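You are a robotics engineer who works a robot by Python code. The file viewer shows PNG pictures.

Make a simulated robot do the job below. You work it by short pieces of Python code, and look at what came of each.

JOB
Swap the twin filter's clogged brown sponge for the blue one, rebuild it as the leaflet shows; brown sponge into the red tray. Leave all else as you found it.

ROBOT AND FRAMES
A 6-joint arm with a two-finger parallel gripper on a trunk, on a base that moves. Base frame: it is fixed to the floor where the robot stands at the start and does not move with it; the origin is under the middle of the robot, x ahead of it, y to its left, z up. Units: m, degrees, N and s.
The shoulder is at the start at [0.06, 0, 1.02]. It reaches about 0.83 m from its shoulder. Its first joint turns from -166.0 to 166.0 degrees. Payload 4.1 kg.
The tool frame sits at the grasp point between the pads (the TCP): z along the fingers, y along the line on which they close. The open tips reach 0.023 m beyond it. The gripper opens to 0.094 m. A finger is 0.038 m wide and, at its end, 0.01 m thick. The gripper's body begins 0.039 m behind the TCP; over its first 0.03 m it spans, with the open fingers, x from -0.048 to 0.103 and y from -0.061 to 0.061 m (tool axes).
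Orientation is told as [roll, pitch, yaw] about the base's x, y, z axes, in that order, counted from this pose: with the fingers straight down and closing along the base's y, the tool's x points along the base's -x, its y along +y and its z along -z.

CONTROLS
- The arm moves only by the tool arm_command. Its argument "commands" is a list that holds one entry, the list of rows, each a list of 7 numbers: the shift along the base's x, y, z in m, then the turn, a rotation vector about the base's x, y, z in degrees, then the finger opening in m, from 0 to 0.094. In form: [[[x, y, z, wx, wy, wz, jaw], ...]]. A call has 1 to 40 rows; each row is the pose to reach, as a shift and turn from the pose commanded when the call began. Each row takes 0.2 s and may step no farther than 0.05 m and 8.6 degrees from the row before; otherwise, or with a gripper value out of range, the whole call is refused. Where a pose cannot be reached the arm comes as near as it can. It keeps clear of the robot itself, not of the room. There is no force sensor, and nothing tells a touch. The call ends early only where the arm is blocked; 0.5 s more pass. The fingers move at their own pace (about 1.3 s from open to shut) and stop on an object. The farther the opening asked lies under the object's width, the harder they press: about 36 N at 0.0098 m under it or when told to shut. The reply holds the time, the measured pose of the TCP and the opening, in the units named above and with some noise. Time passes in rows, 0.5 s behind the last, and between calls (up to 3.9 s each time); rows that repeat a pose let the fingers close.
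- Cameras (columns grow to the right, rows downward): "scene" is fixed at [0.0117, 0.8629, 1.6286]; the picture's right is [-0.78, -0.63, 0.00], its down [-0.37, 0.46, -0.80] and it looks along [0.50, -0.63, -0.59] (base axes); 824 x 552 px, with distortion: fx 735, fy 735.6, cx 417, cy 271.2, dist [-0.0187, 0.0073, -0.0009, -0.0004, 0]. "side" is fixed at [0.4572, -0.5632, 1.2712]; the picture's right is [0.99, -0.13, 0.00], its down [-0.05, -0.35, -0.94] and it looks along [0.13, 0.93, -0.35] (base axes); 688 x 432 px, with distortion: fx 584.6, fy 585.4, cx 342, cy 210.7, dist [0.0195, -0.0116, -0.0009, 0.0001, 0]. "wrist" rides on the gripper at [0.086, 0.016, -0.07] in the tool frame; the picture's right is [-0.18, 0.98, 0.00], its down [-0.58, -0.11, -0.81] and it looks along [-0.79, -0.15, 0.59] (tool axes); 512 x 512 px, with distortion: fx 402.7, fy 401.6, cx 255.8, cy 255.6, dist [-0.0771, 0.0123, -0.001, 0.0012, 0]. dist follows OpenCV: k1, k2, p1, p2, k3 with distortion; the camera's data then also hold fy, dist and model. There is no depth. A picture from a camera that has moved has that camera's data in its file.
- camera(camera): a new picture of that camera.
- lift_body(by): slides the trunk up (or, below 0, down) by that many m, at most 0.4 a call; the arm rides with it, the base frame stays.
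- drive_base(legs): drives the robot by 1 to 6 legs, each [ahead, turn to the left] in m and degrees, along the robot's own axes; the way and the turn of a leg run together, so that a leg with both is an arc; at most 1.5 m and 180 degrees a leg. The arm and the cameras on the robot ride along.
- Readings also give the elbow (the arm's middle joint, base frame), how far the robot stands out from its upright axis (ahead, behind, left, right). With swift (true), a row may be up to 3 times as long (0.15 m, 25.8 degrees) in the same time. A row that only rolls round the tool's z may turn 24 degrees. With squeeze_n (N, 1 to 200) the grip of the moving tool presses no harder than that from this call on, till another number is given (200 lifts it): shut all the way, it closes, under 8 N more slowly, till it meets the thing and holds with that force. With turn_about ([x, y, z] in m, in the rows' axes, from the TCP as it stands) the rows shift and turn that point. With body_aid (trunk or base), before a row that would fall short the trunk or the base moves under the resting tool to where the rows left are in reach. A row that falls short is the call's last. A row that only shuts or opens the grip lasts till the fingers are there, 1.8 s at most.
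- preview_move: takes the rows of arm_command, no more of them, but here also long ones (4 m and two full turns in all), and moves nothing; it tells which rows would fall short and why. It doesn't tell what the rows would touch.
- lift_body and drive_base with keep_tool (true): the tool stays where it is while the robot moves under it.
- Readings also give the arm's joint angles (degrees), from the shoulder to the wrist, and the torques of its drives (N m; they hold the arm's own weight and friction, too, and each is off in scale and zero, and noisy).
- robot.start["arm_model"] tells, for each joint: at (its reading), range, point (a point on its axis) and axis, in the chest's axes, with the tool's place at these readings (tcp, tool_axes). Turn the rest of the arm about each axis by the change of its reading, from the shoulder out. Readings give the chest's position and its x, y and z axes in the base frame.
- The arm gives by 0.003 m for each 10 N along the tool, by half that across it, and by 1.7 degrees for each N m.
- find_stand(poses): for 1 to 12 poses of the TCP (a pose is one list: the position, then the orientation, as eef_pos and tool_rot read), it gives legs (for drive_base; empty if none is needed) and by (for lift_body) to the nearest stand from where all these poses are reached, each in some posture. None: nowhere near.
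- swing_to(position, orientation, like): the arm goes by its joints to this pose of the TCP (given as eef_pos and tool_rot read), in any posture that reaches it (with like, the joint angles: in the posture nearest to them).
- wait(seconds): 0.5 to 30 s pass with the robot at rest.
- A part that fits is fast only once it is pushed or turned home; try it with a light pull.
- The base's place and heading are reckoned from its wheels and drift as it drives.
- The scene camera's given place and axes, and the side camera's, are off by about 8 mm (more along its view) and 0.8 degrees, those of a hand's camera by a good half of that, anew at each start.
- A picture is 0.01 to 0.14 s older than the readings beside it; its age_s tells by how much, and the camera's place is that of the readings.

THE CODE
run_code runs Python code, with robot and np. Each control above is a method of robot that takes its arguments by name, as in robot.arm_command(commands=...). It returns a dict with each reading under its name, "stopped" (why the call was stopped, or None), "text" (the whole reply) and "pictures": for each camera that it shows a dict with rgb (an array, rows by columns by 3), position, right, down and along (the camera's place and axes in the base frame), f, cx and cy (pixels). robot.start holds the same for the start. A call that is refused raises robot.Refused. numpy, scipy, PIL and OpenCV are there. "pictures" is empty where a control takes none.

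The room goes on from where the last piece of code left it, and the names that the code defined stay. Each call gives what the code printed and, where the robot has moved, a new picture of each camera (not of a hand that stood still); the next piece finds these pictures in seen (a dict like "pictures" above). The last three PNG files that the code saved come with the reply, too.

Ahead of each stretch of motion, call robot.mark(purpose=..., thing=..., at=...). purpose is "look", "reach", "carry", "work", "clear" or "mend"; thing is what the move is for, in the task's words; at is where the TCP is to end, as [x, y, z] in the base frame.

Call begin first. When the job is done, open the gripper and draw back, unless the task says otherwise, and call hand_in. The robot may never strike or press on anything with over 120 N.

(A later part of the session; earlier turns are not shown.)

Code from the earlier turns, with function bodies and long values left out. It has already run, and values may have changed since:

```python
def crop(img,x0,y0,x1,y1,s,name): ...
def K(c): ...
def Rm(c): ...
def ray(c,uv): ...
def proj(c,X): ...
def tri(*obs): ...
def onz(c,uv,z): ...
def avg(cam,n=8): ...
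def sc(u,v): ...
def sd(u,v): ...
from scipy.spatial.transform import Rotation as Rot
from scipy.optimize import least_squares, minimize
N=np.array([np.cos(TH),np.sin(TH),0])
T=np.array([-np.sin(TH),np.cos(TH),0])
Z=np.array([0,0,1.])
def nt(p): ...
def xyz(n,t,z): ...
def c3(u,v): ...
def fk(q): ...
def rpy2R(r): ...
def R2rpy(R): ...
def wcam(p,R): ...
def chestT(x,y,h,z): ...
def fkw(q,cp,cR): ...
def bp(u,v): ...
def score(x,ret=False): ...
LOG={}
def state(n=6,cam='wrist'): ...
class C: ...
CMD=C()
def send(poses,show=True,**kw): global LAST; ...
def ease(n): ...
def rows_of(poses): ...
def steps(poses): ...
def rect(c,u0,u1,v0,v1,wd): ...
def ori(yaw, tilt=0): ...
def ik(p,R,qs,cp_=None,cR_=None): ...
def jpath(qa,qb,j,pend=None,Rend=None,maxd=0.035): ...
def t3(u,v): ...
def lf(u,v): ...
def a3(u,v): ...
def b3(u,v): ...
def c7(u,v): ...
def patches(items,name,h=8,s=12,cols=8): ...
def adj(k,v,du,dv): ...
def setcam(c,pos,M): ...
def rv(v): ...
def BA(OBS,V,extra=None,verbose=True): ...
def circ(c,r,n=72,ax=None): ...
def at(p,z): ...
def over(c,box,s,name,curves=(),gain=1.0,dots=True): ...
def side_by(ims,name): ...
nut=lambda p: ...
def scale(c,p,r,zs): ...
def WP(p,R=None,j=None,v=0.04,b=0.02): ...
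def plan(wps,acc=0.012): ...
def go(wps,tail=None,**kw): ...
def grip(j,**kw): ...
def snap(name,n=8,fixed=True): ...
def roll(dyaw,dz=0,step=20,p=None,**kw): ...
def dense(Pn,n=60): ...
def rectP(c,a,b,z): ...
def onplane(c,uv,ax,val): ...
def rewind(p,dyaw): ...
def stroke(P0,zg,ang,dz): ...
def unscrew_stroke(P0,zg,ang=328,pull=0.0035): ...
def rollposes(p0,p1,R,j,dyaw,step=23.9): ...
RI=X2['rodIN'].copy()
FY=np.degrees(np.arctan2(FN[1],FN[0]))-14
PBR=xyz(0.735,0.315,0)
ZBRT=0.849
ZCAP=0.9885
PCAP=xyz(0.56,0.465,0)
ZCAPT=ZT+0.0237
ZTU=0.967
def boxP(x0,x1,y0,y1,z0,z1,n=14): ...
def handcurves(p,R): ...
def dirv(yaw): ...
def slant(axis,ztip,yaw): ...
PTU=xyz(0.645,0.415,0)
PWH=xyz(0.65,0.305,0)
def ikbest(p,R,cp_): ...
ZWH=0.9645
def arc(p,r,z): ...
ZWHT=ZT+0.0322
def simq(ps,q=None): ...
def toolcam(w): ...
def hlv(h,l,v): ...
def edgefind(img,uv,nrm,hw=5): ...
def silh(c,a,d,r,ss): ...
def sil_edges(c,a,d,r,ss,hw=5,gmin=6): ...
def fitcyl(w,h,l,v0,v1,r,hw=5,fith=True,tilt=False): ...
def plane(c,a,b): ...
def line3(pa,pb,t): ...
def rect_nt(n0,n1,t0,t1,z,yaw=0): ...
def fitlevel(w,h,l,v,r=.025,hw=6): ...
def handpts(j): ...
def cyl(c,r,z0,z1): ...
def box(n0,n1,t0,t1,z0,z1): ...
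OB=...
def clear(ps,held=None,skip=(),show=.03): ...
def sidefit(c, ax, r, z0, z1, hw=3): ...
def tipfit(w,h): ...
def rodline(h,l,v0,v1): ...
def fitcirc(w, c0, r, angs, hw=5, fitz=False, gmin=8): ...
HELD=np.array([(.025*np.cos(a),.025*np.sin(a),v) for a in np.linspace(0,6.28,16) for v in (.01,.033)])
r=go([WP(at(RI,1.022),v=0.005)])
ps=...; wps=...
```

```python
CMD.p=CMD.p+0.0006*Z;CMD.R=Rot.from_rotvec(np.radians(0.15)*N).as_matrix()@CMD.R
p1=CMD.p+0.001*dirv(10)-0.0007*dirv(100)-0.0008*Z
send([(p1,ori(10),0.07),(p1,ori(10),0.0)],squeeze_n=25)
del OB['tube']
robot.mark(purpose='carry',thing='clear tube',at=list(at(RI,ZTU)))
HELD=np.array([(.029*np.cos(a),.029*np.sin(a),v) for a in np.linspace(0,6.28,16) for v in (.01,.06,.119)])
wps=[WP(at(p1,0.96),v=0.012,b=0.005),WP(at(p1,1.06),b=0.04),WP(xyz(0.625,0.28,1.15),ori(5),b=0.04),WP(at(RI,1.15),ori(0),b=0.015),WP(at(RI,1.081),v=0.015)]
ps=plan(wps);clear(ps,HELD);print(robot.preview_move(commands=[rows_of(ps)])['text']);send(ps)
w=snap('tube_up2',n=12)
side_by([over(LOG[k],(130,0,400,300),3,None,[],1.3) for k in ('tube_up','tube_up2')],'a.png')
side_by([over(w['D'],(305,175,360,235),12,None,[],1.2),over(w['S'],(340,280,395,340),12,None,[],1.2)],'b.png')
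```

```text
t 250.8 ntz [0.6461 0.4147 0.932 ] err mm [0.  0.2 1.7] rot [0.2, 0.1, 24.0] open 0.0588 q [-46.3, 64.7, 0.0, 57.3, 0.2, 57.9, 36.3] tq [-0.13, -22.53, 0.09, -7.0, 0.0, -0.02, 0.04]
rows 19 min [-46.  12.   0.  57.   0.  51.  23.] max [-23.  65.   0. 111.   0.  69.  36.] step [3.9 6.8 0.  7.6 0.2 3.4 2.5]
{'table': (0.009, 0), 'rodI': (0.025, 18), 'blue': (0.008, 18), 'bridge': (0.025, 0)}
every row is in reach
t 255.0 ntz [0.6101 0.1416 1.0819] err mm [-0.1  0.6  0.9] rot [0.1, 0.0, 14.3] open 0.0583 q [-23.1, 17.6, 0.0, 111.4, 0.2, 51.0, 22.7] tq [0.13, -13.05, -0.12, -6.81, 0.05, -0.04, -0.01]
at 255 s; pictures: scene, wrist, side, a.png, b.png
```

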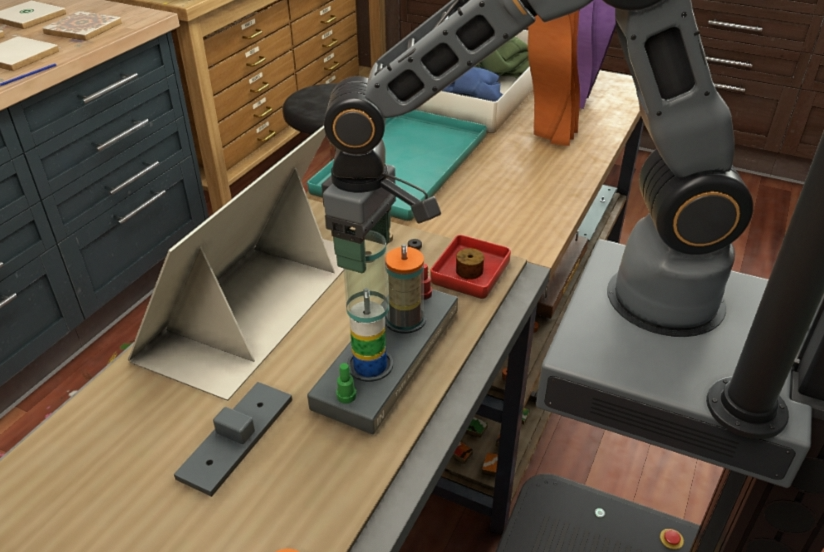

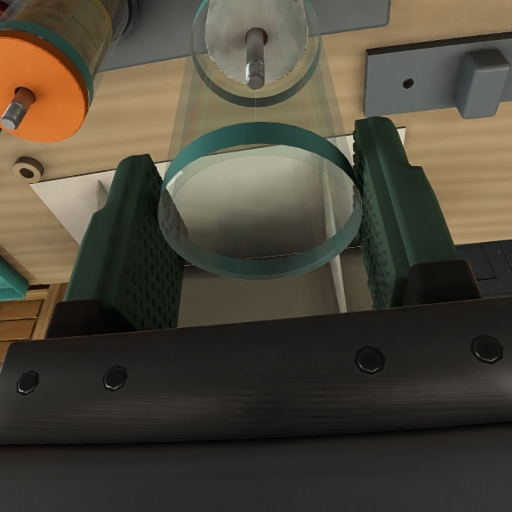

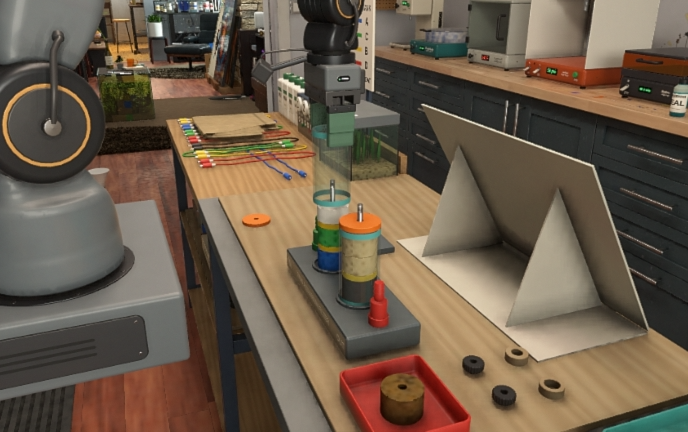

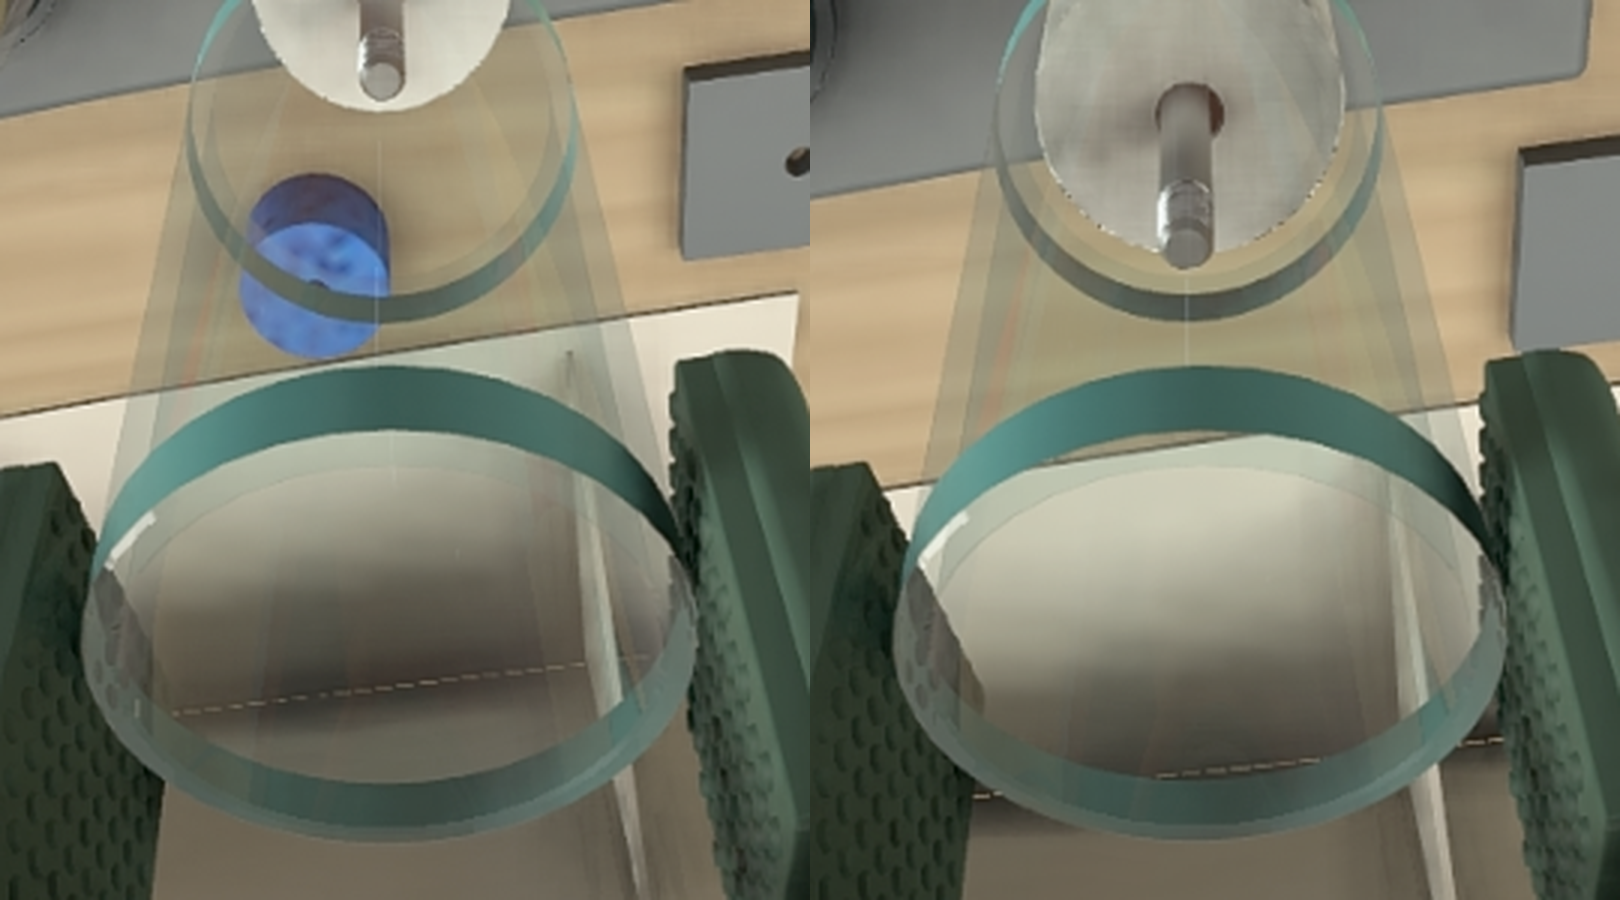

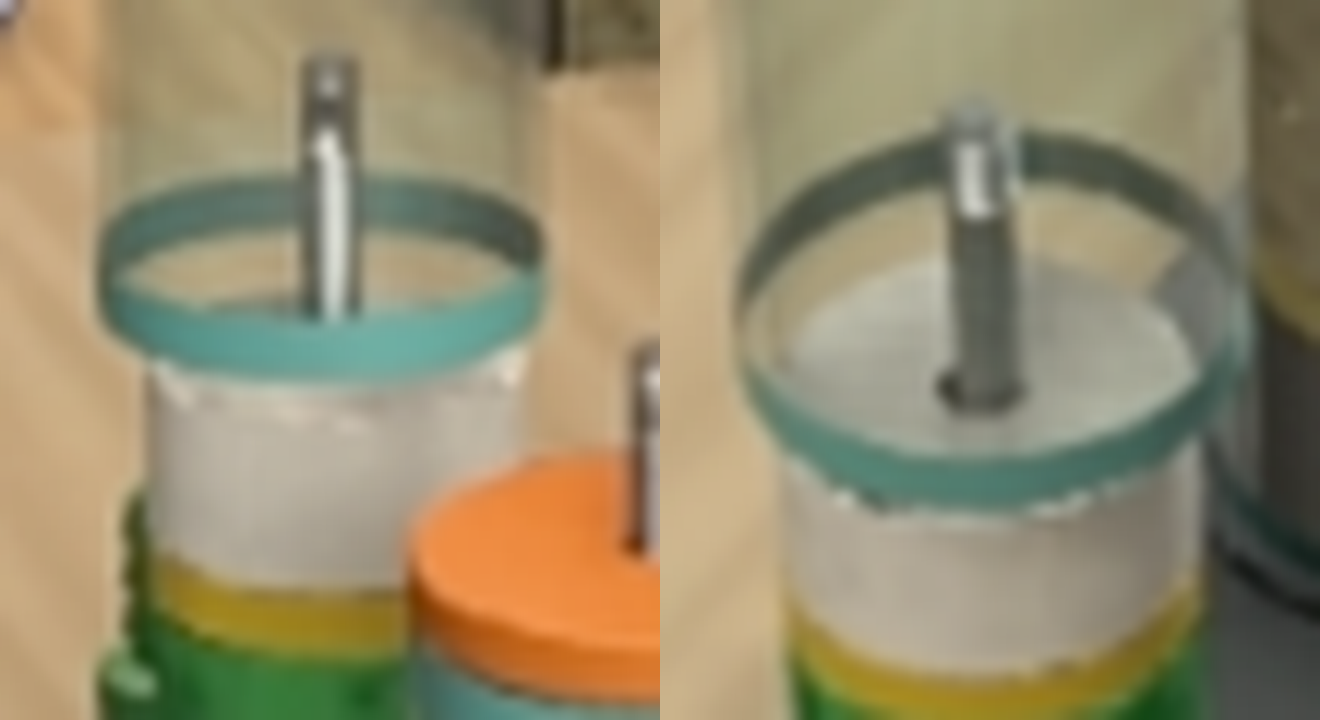

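```python
pI=RI+0.0012*N
r=go([WP(at(pI,1.078),v=0.003,b=0.001),WP(at(pI,1.063),v=0.004)])
if r['eef_pos'][2]-CMD.p[2]<0.0035:
    r=go([WP(at(pI,0.976),v=0.008)])
w=snap('tube_in',n=12)
side_by([over(LOG[k],(130,0,400,330),2,None,[],1.3) for k in ('tube_lift','tube_in')],'a.png')
side_by([over(w['D'],(305,235,360,285),12,None,[],1.3),over(w['S'],(343,340,398,390),12,None,[],1.3)],'b.png')
```

```text
t 256.5 ntz [0.611  0.1425 1.0621] err mm [-0.4  1.5 -0.9] rot [0.1, 0.0, 14.3] open 0.0583 q [-23.0, 19.8, 0.0, 112.0, 0.3, 48.2, 22.6] tq [-0.18, -13.58, -0.26, -6.79, -0.01, -0.06, 0.04]
t 259.2 ntz [0.6112 0.1405 0.978 ] err mm [-0.2 -0.5  2. ] rot [0.1, 0.0, 14.3] open 0.0583 q [-22.9, 30.3, 0.0, 114.0, 0.3, 35.7, 22.5] tq [0.49, -15.26, 0.1, -5.54, 0.1, 0.01, -0.01]
at 259 s; pictures: scene, wrist, side, a.png, b.png
```

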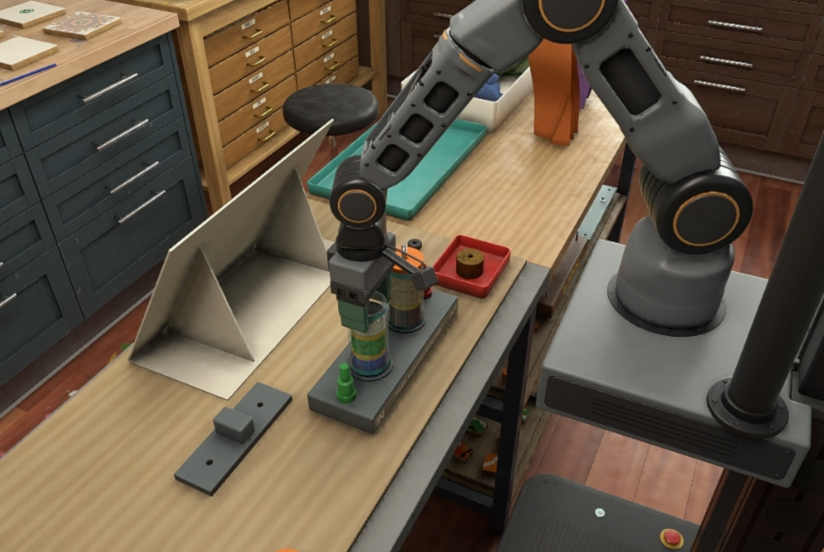

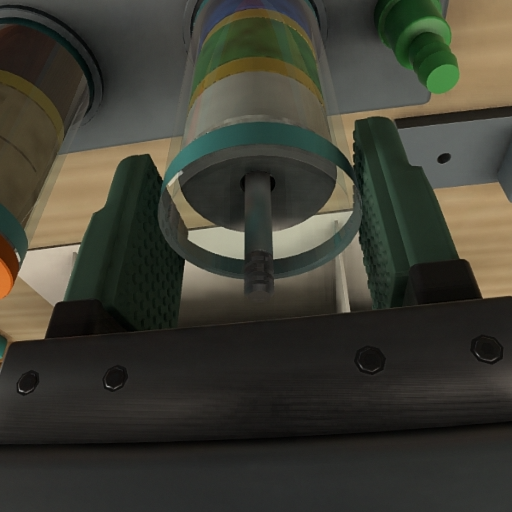

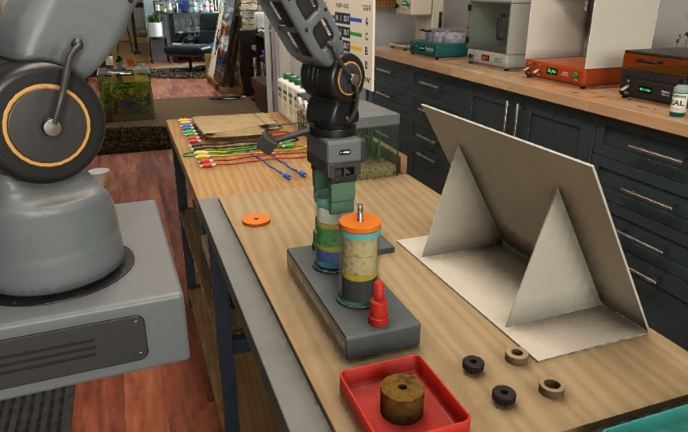

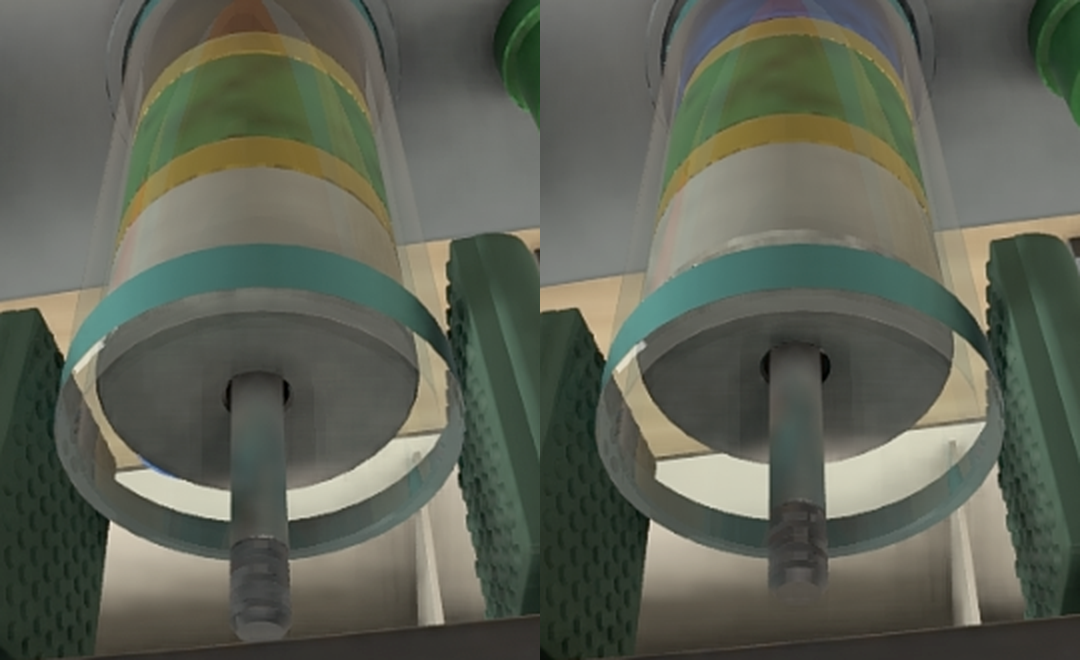

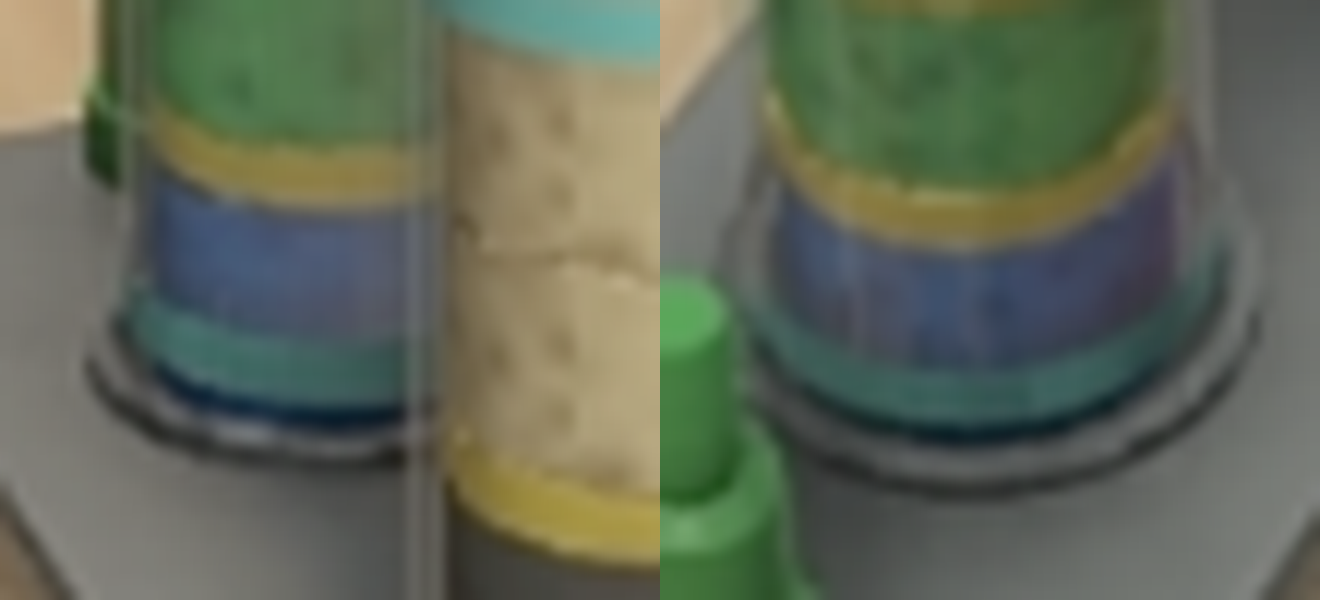

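```python
pI=pI-0.0004*T-0.0003*N
robot.mark(purpose='work',thing='clear tube',at=list(at(pI,0.965)))
go([WP(at(pI,0.9648),v=0.003)])
w=snap('tube_seat',n=10)
side_by([over(LOG[k],(130,0,400,330),2,None,[],1.3) for k in ('tube_grip','tube_seat')],'a.png')
side_by([over(LOG[k]['D'],(305,190,360,285),8,None,[],1.3) for k in ('tube_grip','tube_seat')]+[over(LOG[k]['S'],(343,300,398,390),7,None,[],1.3) for k in ('tube_grip','tube_seat')],'b.png')
```

```text
t 260.2 ntz [0.6094 0.1409 0.9694] err mm [-1.7  0.3  4.6] rot [0.3, -0.1, 14.3] open 0.0583 q [-22.9, 31.4, 0.0, 114.1, 0.5, 34.3, 22.3] tq [0.35, -11.49, -0.03, -4.12, 0.21, 0.05, -0.02]
at 260 s; pictures: scene, wrist, side, a.png, b.png
```

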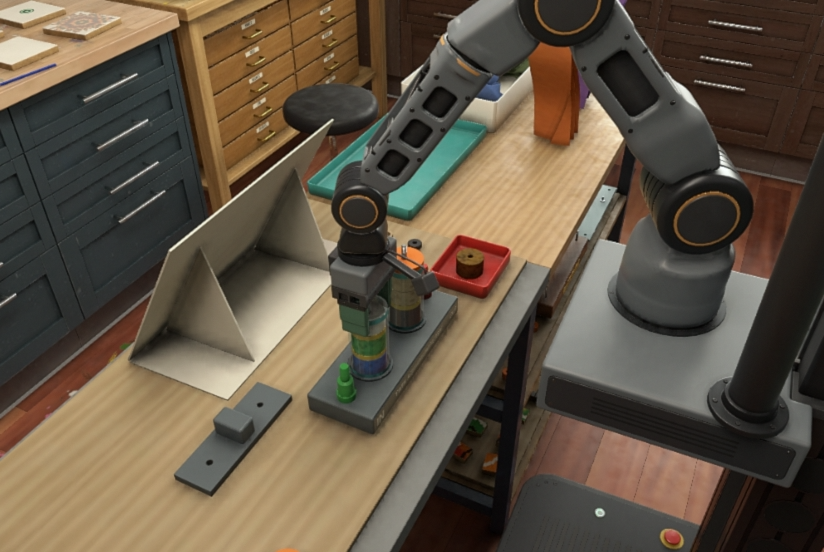

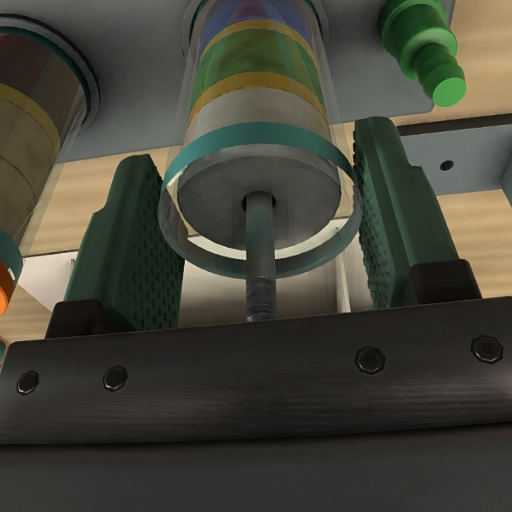

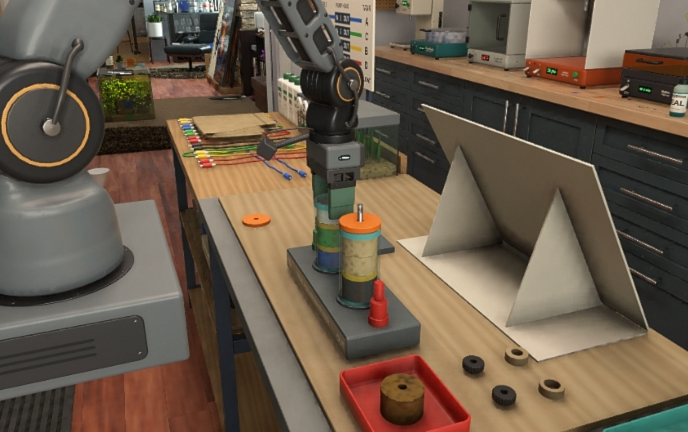

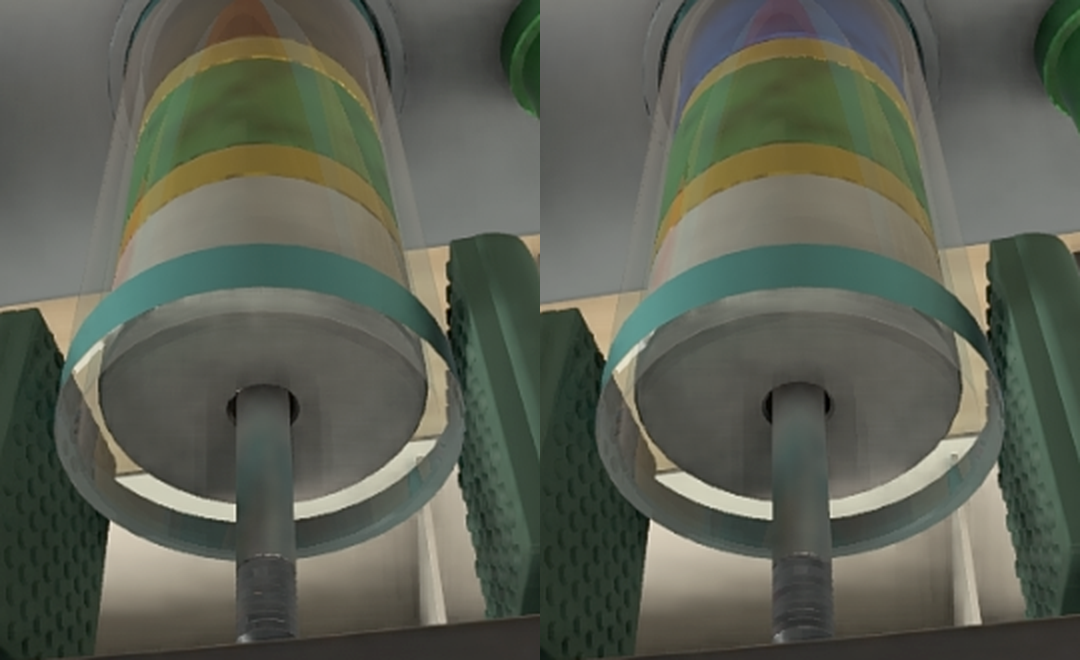

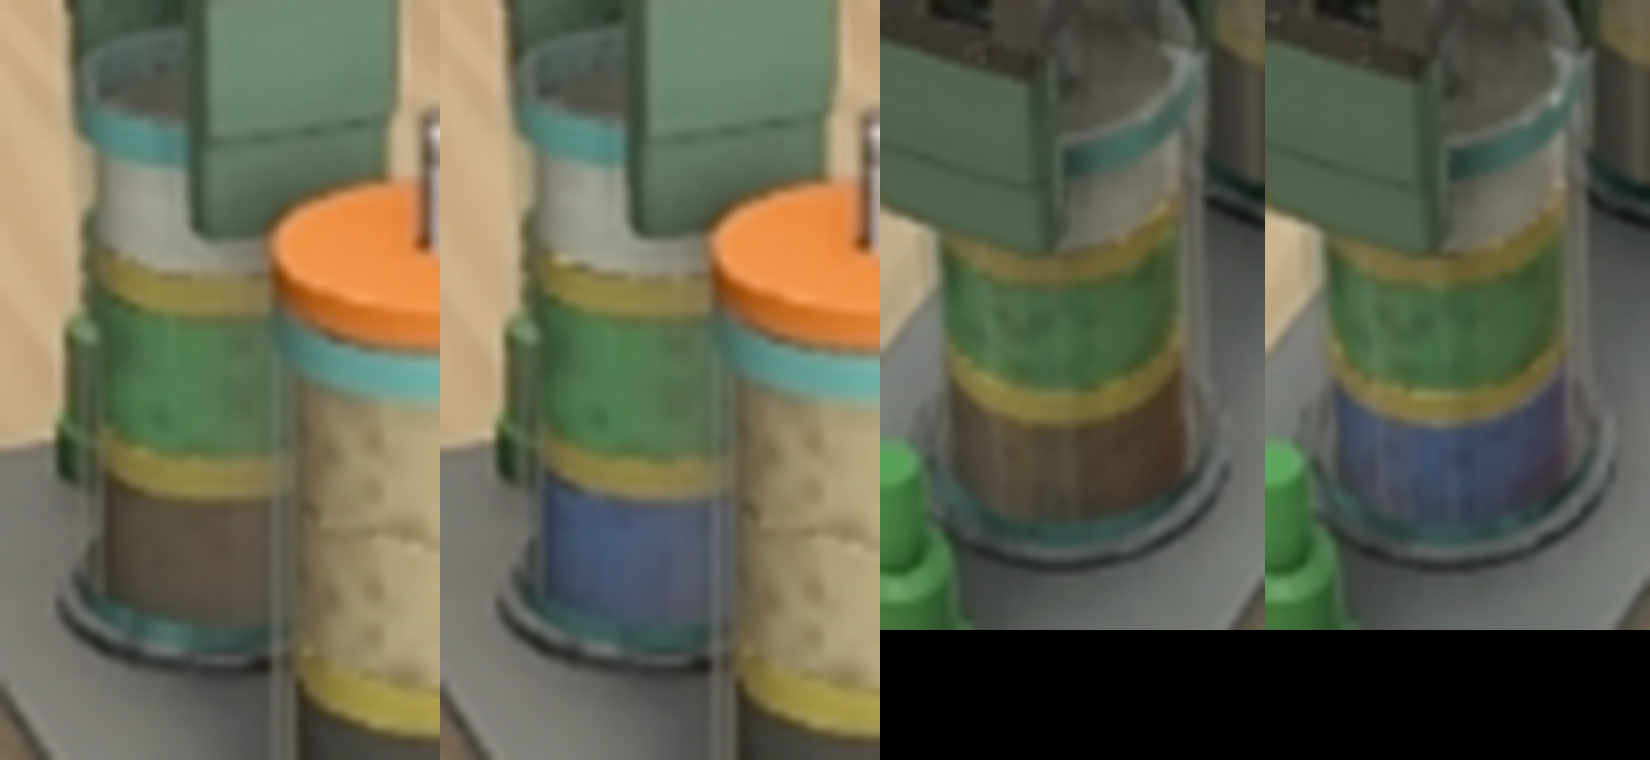

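```python
robot.mark(purpose='clear',thing='clear tube',at=list(at(RI,1.06)))
send([(at(pI,0.9668),CMD.R,0.0),(at(pI,0.9668),CMD.R,0.075)],show=False)
OB['blue']=cyl(RI,.03,.8,.965)
robot.mark(purpose='reach',thing='orange cap',at=list(at(PCAP,ZCAPT)))
wps=[WP(at(pI,1.02),v=0.025,b=0.005),WP(at(RI,1.06),b=0.02),WP(xyz(0.575,0.38,1.02),ori(5),b=0.06),WP(at(PCAP,0.93),ori(10),b=0.03),WP(at(PCAP,0.86),v=0.03,b=0.005),WP(at(PCAP,ZCAPT),None,0.074,v=0.008)]
ps=plan(wps);clear(ps);send(ps)
w=snap('cap_pre2',fixed=False)
for k in ('cap_grip','cap_lift','cap_down','cap_pre2'): print(k,fitcirc(LOG[k],(0,0,.0165),.0292,np.r_[np.arange(110,251,10)],hw=7))
side_by([over(LOG[k],(130,60,400,300),2,None,[],1.3) for k in ('cap_lift','cap_down','cap_pre2')],'a.png')
```

```text
rows 20 min [-56.  21.   0.  57.   0.  34.  22.] max [-23.  74.   0. 114.   0.  54.  46.] step [4.7 6.2 0.  6.7 0.5 4.5 3.9]
{'table': (0.0, 19), 'blue': (0.007, 0)}
t 266.2 ntz [0.5597 0.4648 0.8356] err mm [-0.3 -0.2  0.2] rot [0.4, -0.1, 23.8] open 0.0742 q [-55.8, 73.9, 0.0, 57.3, 0.3, 48.5, 45.8] tq [0.43, -22.38, -0.15, -6.96, 0.06, 0.02, -0.03]
cap_grip [ 0.33 -0.13 16.5  15.    0.07]
cap_lift [ 0.31 -0.13 16.5  15.    0.04]
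cap_down [ 0.42 -0.57 16.5  15.    0.04]
cap_pre2 [-0.32 -2.92 16.5  15.    0.02]
at 266 s; pictures: scene, wrist, side, a.png
```

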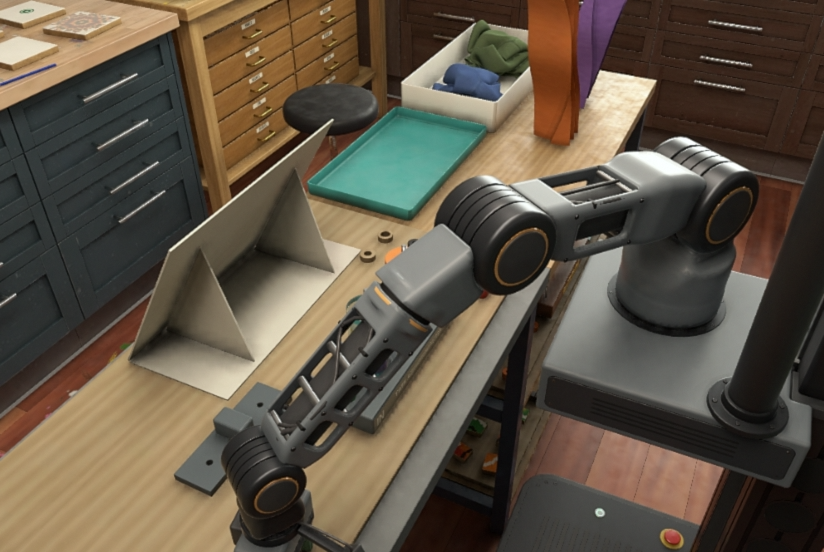

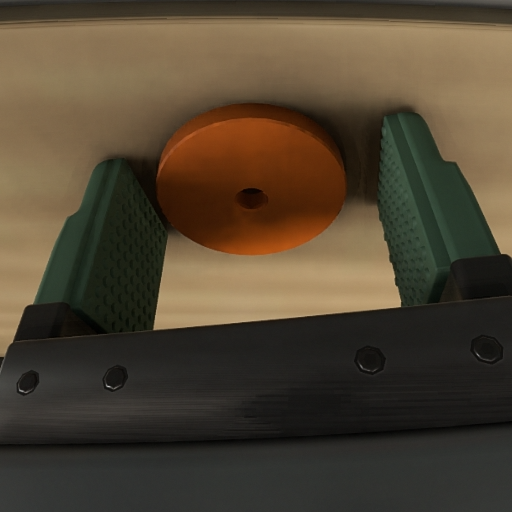

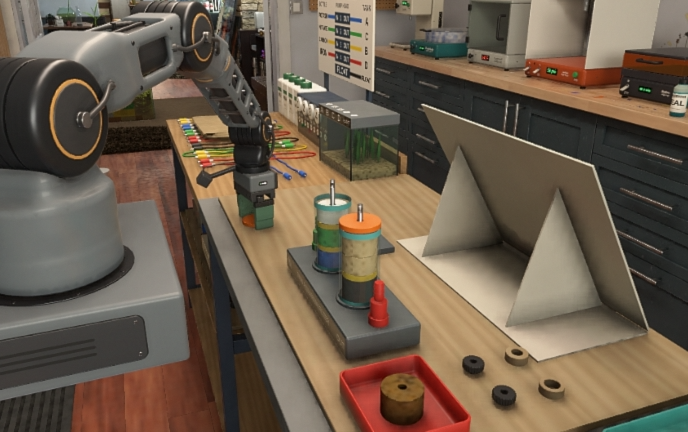

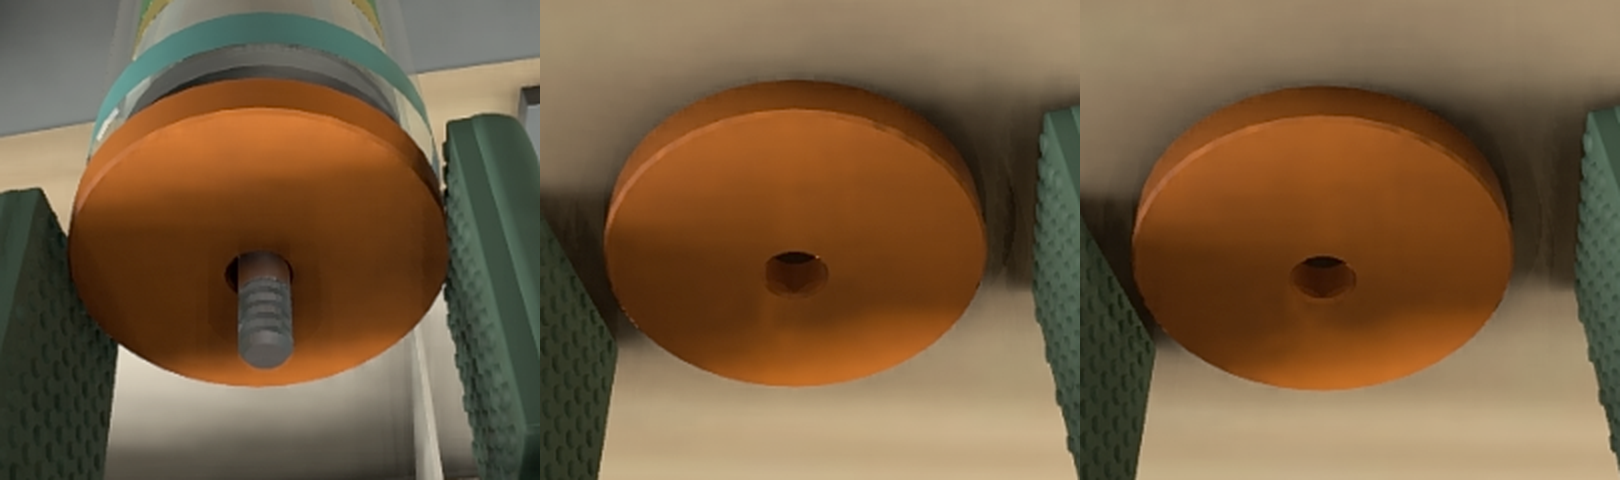

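```python
p1=CMD.p-0.0025*dirv(100)+0.0004*dirv(10)+0.0003*Z
send([(p1,CMD.R,0.068),(p1,CMD.R,0.0)],squeeze_n=20)
robot.mark(purpose='carry',thing='orange cap',at=list(at(RI,ZCAP)))
HELD=np.array([(.029*np.cos(a),.029*np.sin(a),v) for a in np.linspace(0,6.28,16) for v in (.016,.025)])
wps=[WP(at(p1,0.86),v=0.015,b=0.005),WP(at(p1,0.96),b=0.04),WP(xyz(0.59,0.28,1.06),ori(4),b=0.04),WP(at(RI,1.06),ori(0),b=0.015),WP(at(RI,1.026),v=0.012)]
ps=plan(wps);clear(ps,HELD);send(ps)
w=snap('cap_up2',n=12)
print(fitcirc(w,(0,0,.0165),.0292,np.r_[np.arange(110,251,10)],hw=7))
loc=lambda w,X_: w['cmd'][1].T@(X_-w['cmd'][0])
over(w,(130,0,400,280),4,'a.png',[circ(at(RI,.9545),.025),circ(at(RI,.9545),.004,24),circ(at(RI,.9645),.029)],1.3)
side_by([over(LOG[k]['D'],(305,145,365,215),11,None,[],1.2) for k in ('cap_up2',)]+[over(w['S'],(335,265,395,335),11,None,[],1.2)],'b.png')
```

```text
t 267.9 ntz [0.5598 0.4636 0.8375] err mm [-1.   1.   1.8] rot [0.4, -0.1, 23.8] open 0.058 q [-55.7, 73.5, 0.0, 58.0, 0.3, 48.2, 45.6] tq [-0.04, -21.36, -0.16, -5.94, 0.22, 0.05, -0.07]
rows 18 min [-56.  20.   0.  58.   0.  43.  23.] max [-23.  74.   0. 114.   0.  55.  46.] step [4.5 6.3 0.  7.4 0.3 2.2 3.4]
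{'table': (0.009, 0), 'rodI': (0.006, 17)}
t 271.9 ntz [0.6116 0.1424 1.0263] err mm [1.4 1.4 0.3] rot [0.2, 0.0, 13.9] open 0.0577 q [-23.0, 23.8, 0.0, 113.5, 0.3, 42.6, 22.9] tq [0.47, -14.41, 0.07, -6.07, 0.1, -0.03, -0.04]
[ 1.   -0.15 16.5  15.    0.09]
at 272 s; pictures: scene, wrist, side, a.png, b.png
```

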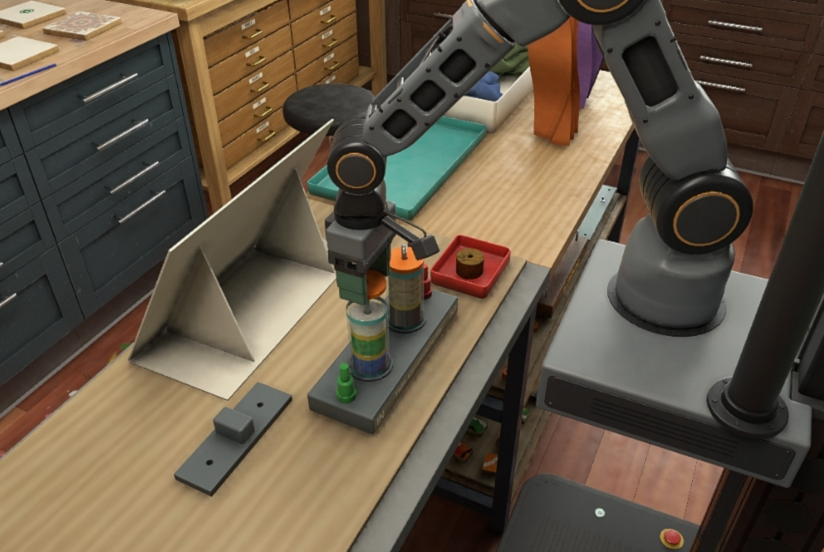

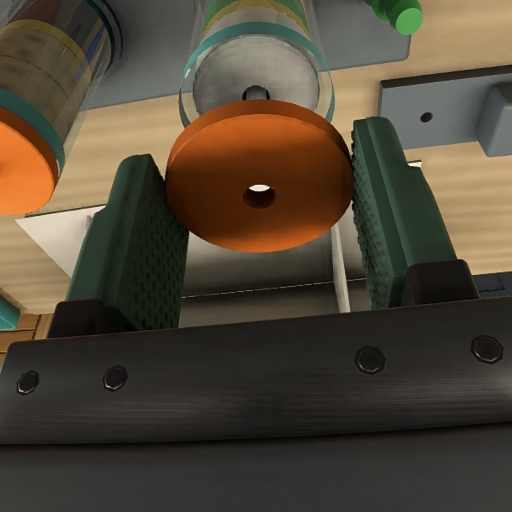

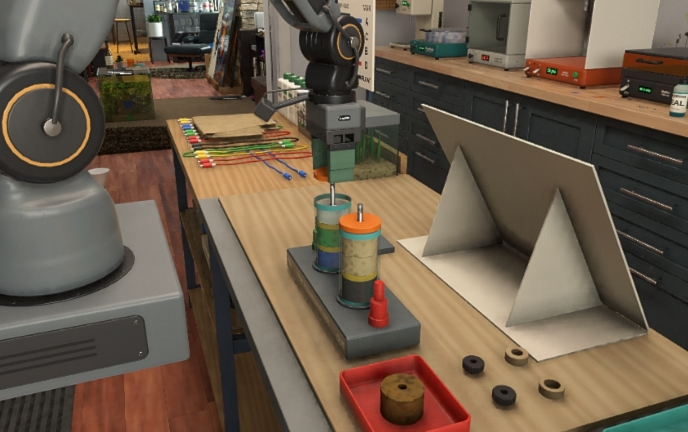

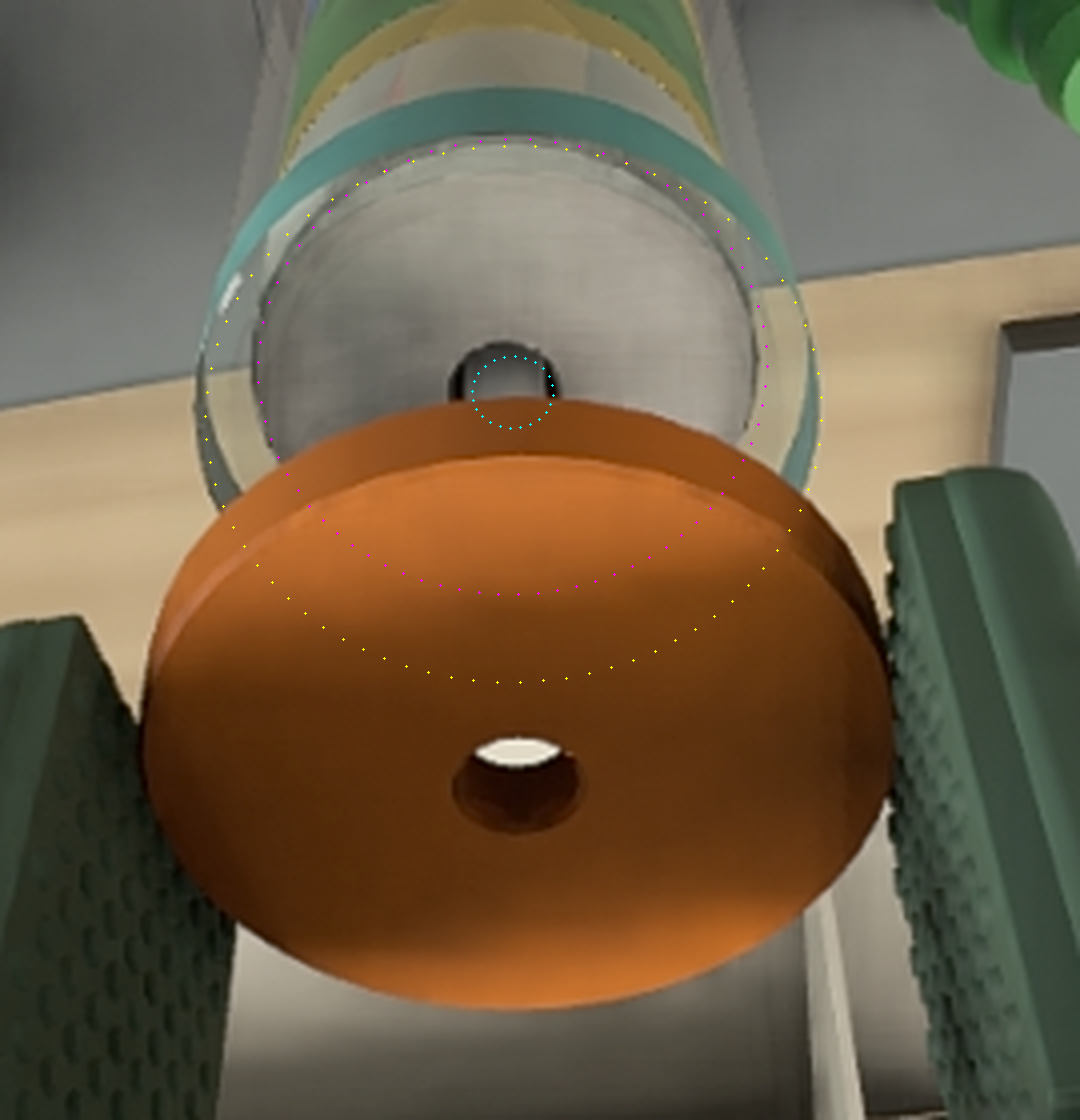

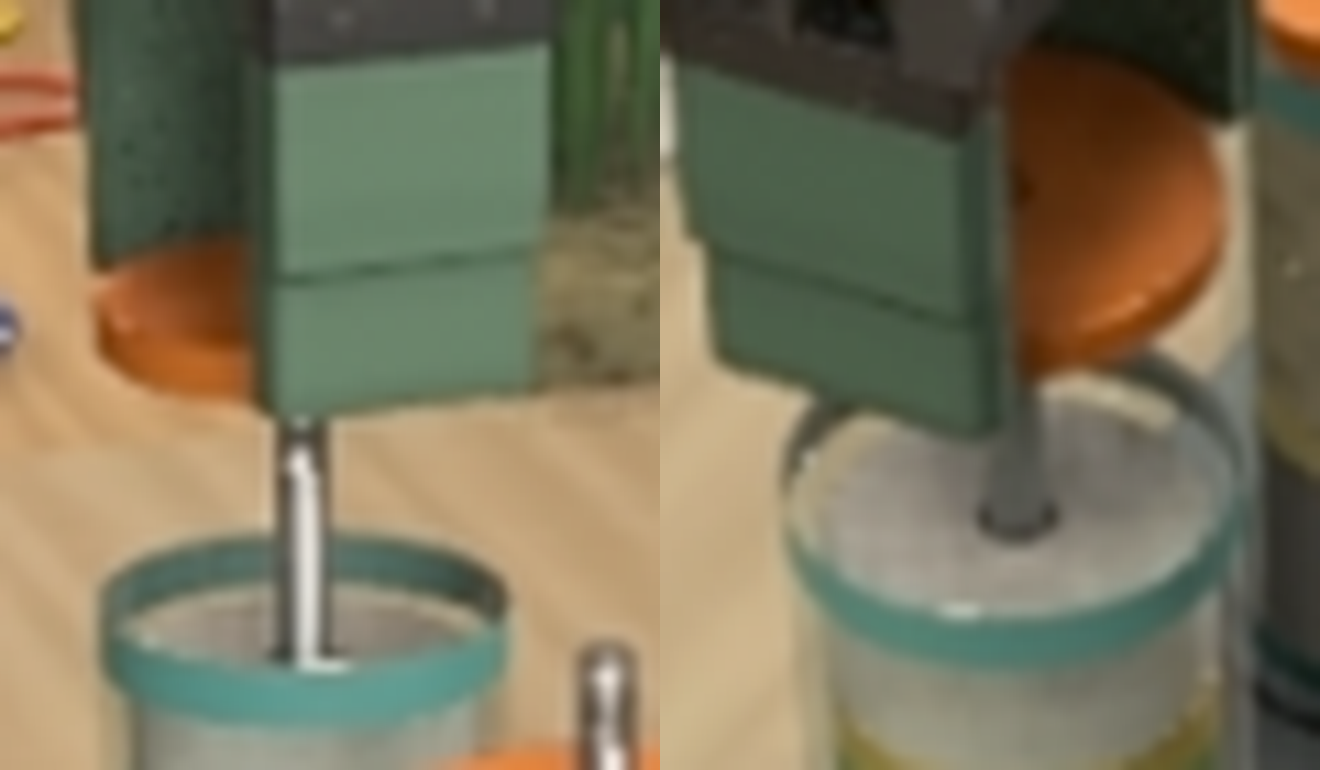

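```python
pI=RI-0.0006*T-0.0002*N
r=go([WP(at(pI,1.0235),v=0.002,b=0.001),WP(at(pI,1.014),v=0.003)])
if r['eef_pos'][2]-CMD.p[2]<0.004:
    go([WP(at(pI,0.995),v=0.008,b=0.002),WP(at(pI,ZCAP-0.0005),v=0.003)],tail=0.074)
    w=snap('cap_rel')
    side_by([over(LOG[k],(110,0,410,330),2,None,[],1.3) for k in ('cap_grip','cap_rel')],'a.png')
```

```text
t 273.2 ntz [0.61   0.1395 1.0146] err mm [-0.1 -0.9  0.6] rot [0.2, 0.0, 13.9] open 0.0577 q [-22.9, 25.2, 0.0, 113.9, 0.3, 40.9, 22.8] tq [0.45, -14.51, -0.02, -5.86, 0.05, -0.08, -0.06]
t 274.9 ntz [0.6088 0.1388 0.9884] err mm [-1.2 -1.6  0.4] rot [0.2, 0.0, 13.9] open 0.0739 q [-22.9, 28.6, 0.0, 114.4, 0.4, 37.0, 22.8] tq [-0.12, -14.55, -0.05, -5.94, -0.05, 0.07, 0.04]
at 275 s; pictures: scene, wrist, side, a.png
```

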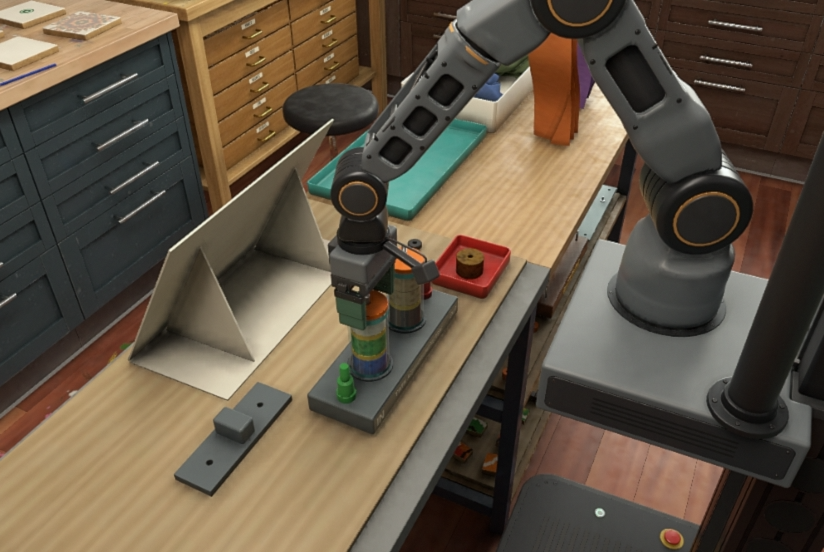

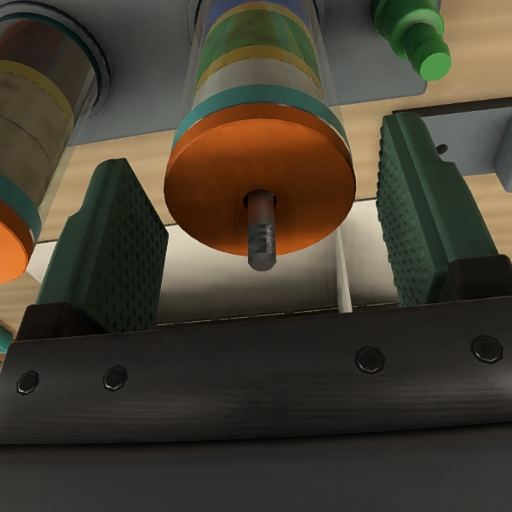

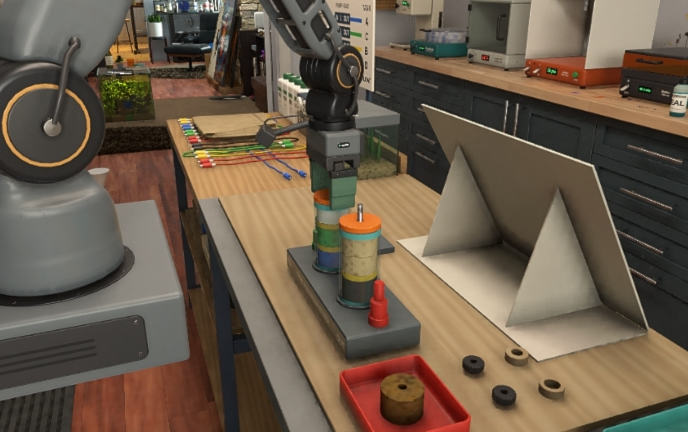

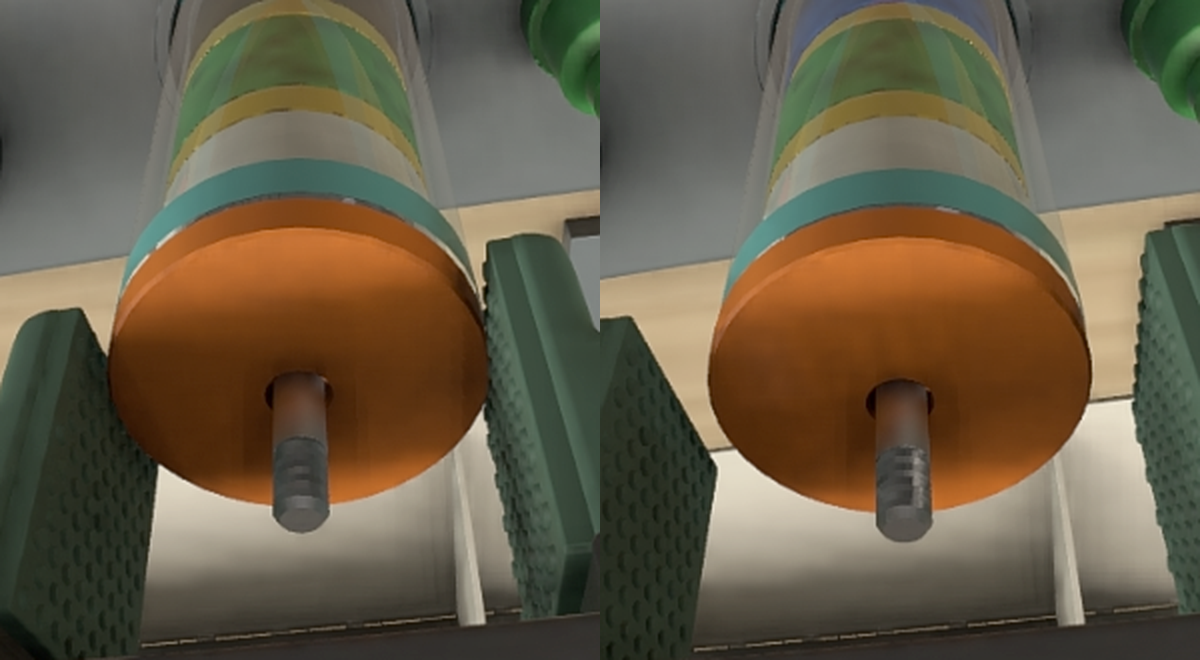

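```python
OB['blue']=cyl(RI,.03,.8,.973);del OB['bridge']
robot.mark(purpose='reach',thing='bridge',at=list(at(PBR,ZBRT)))
wps=[WP(at(pI,1.025),v=0.02,b=0.005),WP(at(RI,1.06),b=0.02),WP(xyz(0.72,0.29,1.04),ori(FY),0.05,b=0.05),WP(at(PBR,0.95),b=0.03),WP(at(PBR,0.89),v=0.03,b=0.005),WP(at(PBR,ZBRT+0.0005),None,0.046,v=0.012)]
ps=plan(wps);clear(ps);send(ps)
w=snap('br_pre2',fixed=False)
def holes(w,z=.027,guess=(0,0)):
    return [fitcirc(w,(guess[0],s*.0579+guess[1],z),.005,np.arange(0,360,20),hw=6,gmin=4) for s in (-1,1)]
for k in ('br_low','br_down','br_pre2'): print(k,holes(LOG[k]))
side_by([over(LOG[k],(0,0,512,320),1,None,[],1.5) for k in ('br_low','br_down','br_pre2')],'a.png')
```

```text
rows 17 min [-34.  22.   0.  49.   0.  37.  23.] max [-23.  76.   0. 114.   0.  62.  35.] step [ 2.3  7.2  0.  10.7  0.4  4.1  2.7]
{'table': (0.014, 16), 'blue': (0.007, 0)}
t 278.7 ntz [0.734  0.315  0.8514] err mm [-1.  -0.   1.9] rot [0.0, 0.1, 12.4] open 0.0465 q [-33.6, 76.1, 0.0, 49.6, 0.2, 54.3, 35.1] tq [0.78, -22.15, -0.17, -7.44, 0.05, 0.09, -0.07]
br_low [array([ -0.29, -58.44,  27.  ,  18.  ,   0.09]), array([-0.26, 58.36, 27.  , 18.  ,  0.08])]
br_down [array([ -0.83, -58.52,  27.  ,  18.  ,   0.08]), array([-0.89, 58.67, 27.  , 18.  ,  0.03])]
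br_pre2 [array([ -0.25, -58.04,  27.  ,  18.  ,   0.12]), array([-0.07, 57.35, 27.  , 18.  ,  0.14])]
at 279 s; pictures: scene, wrist, side, a.png
```

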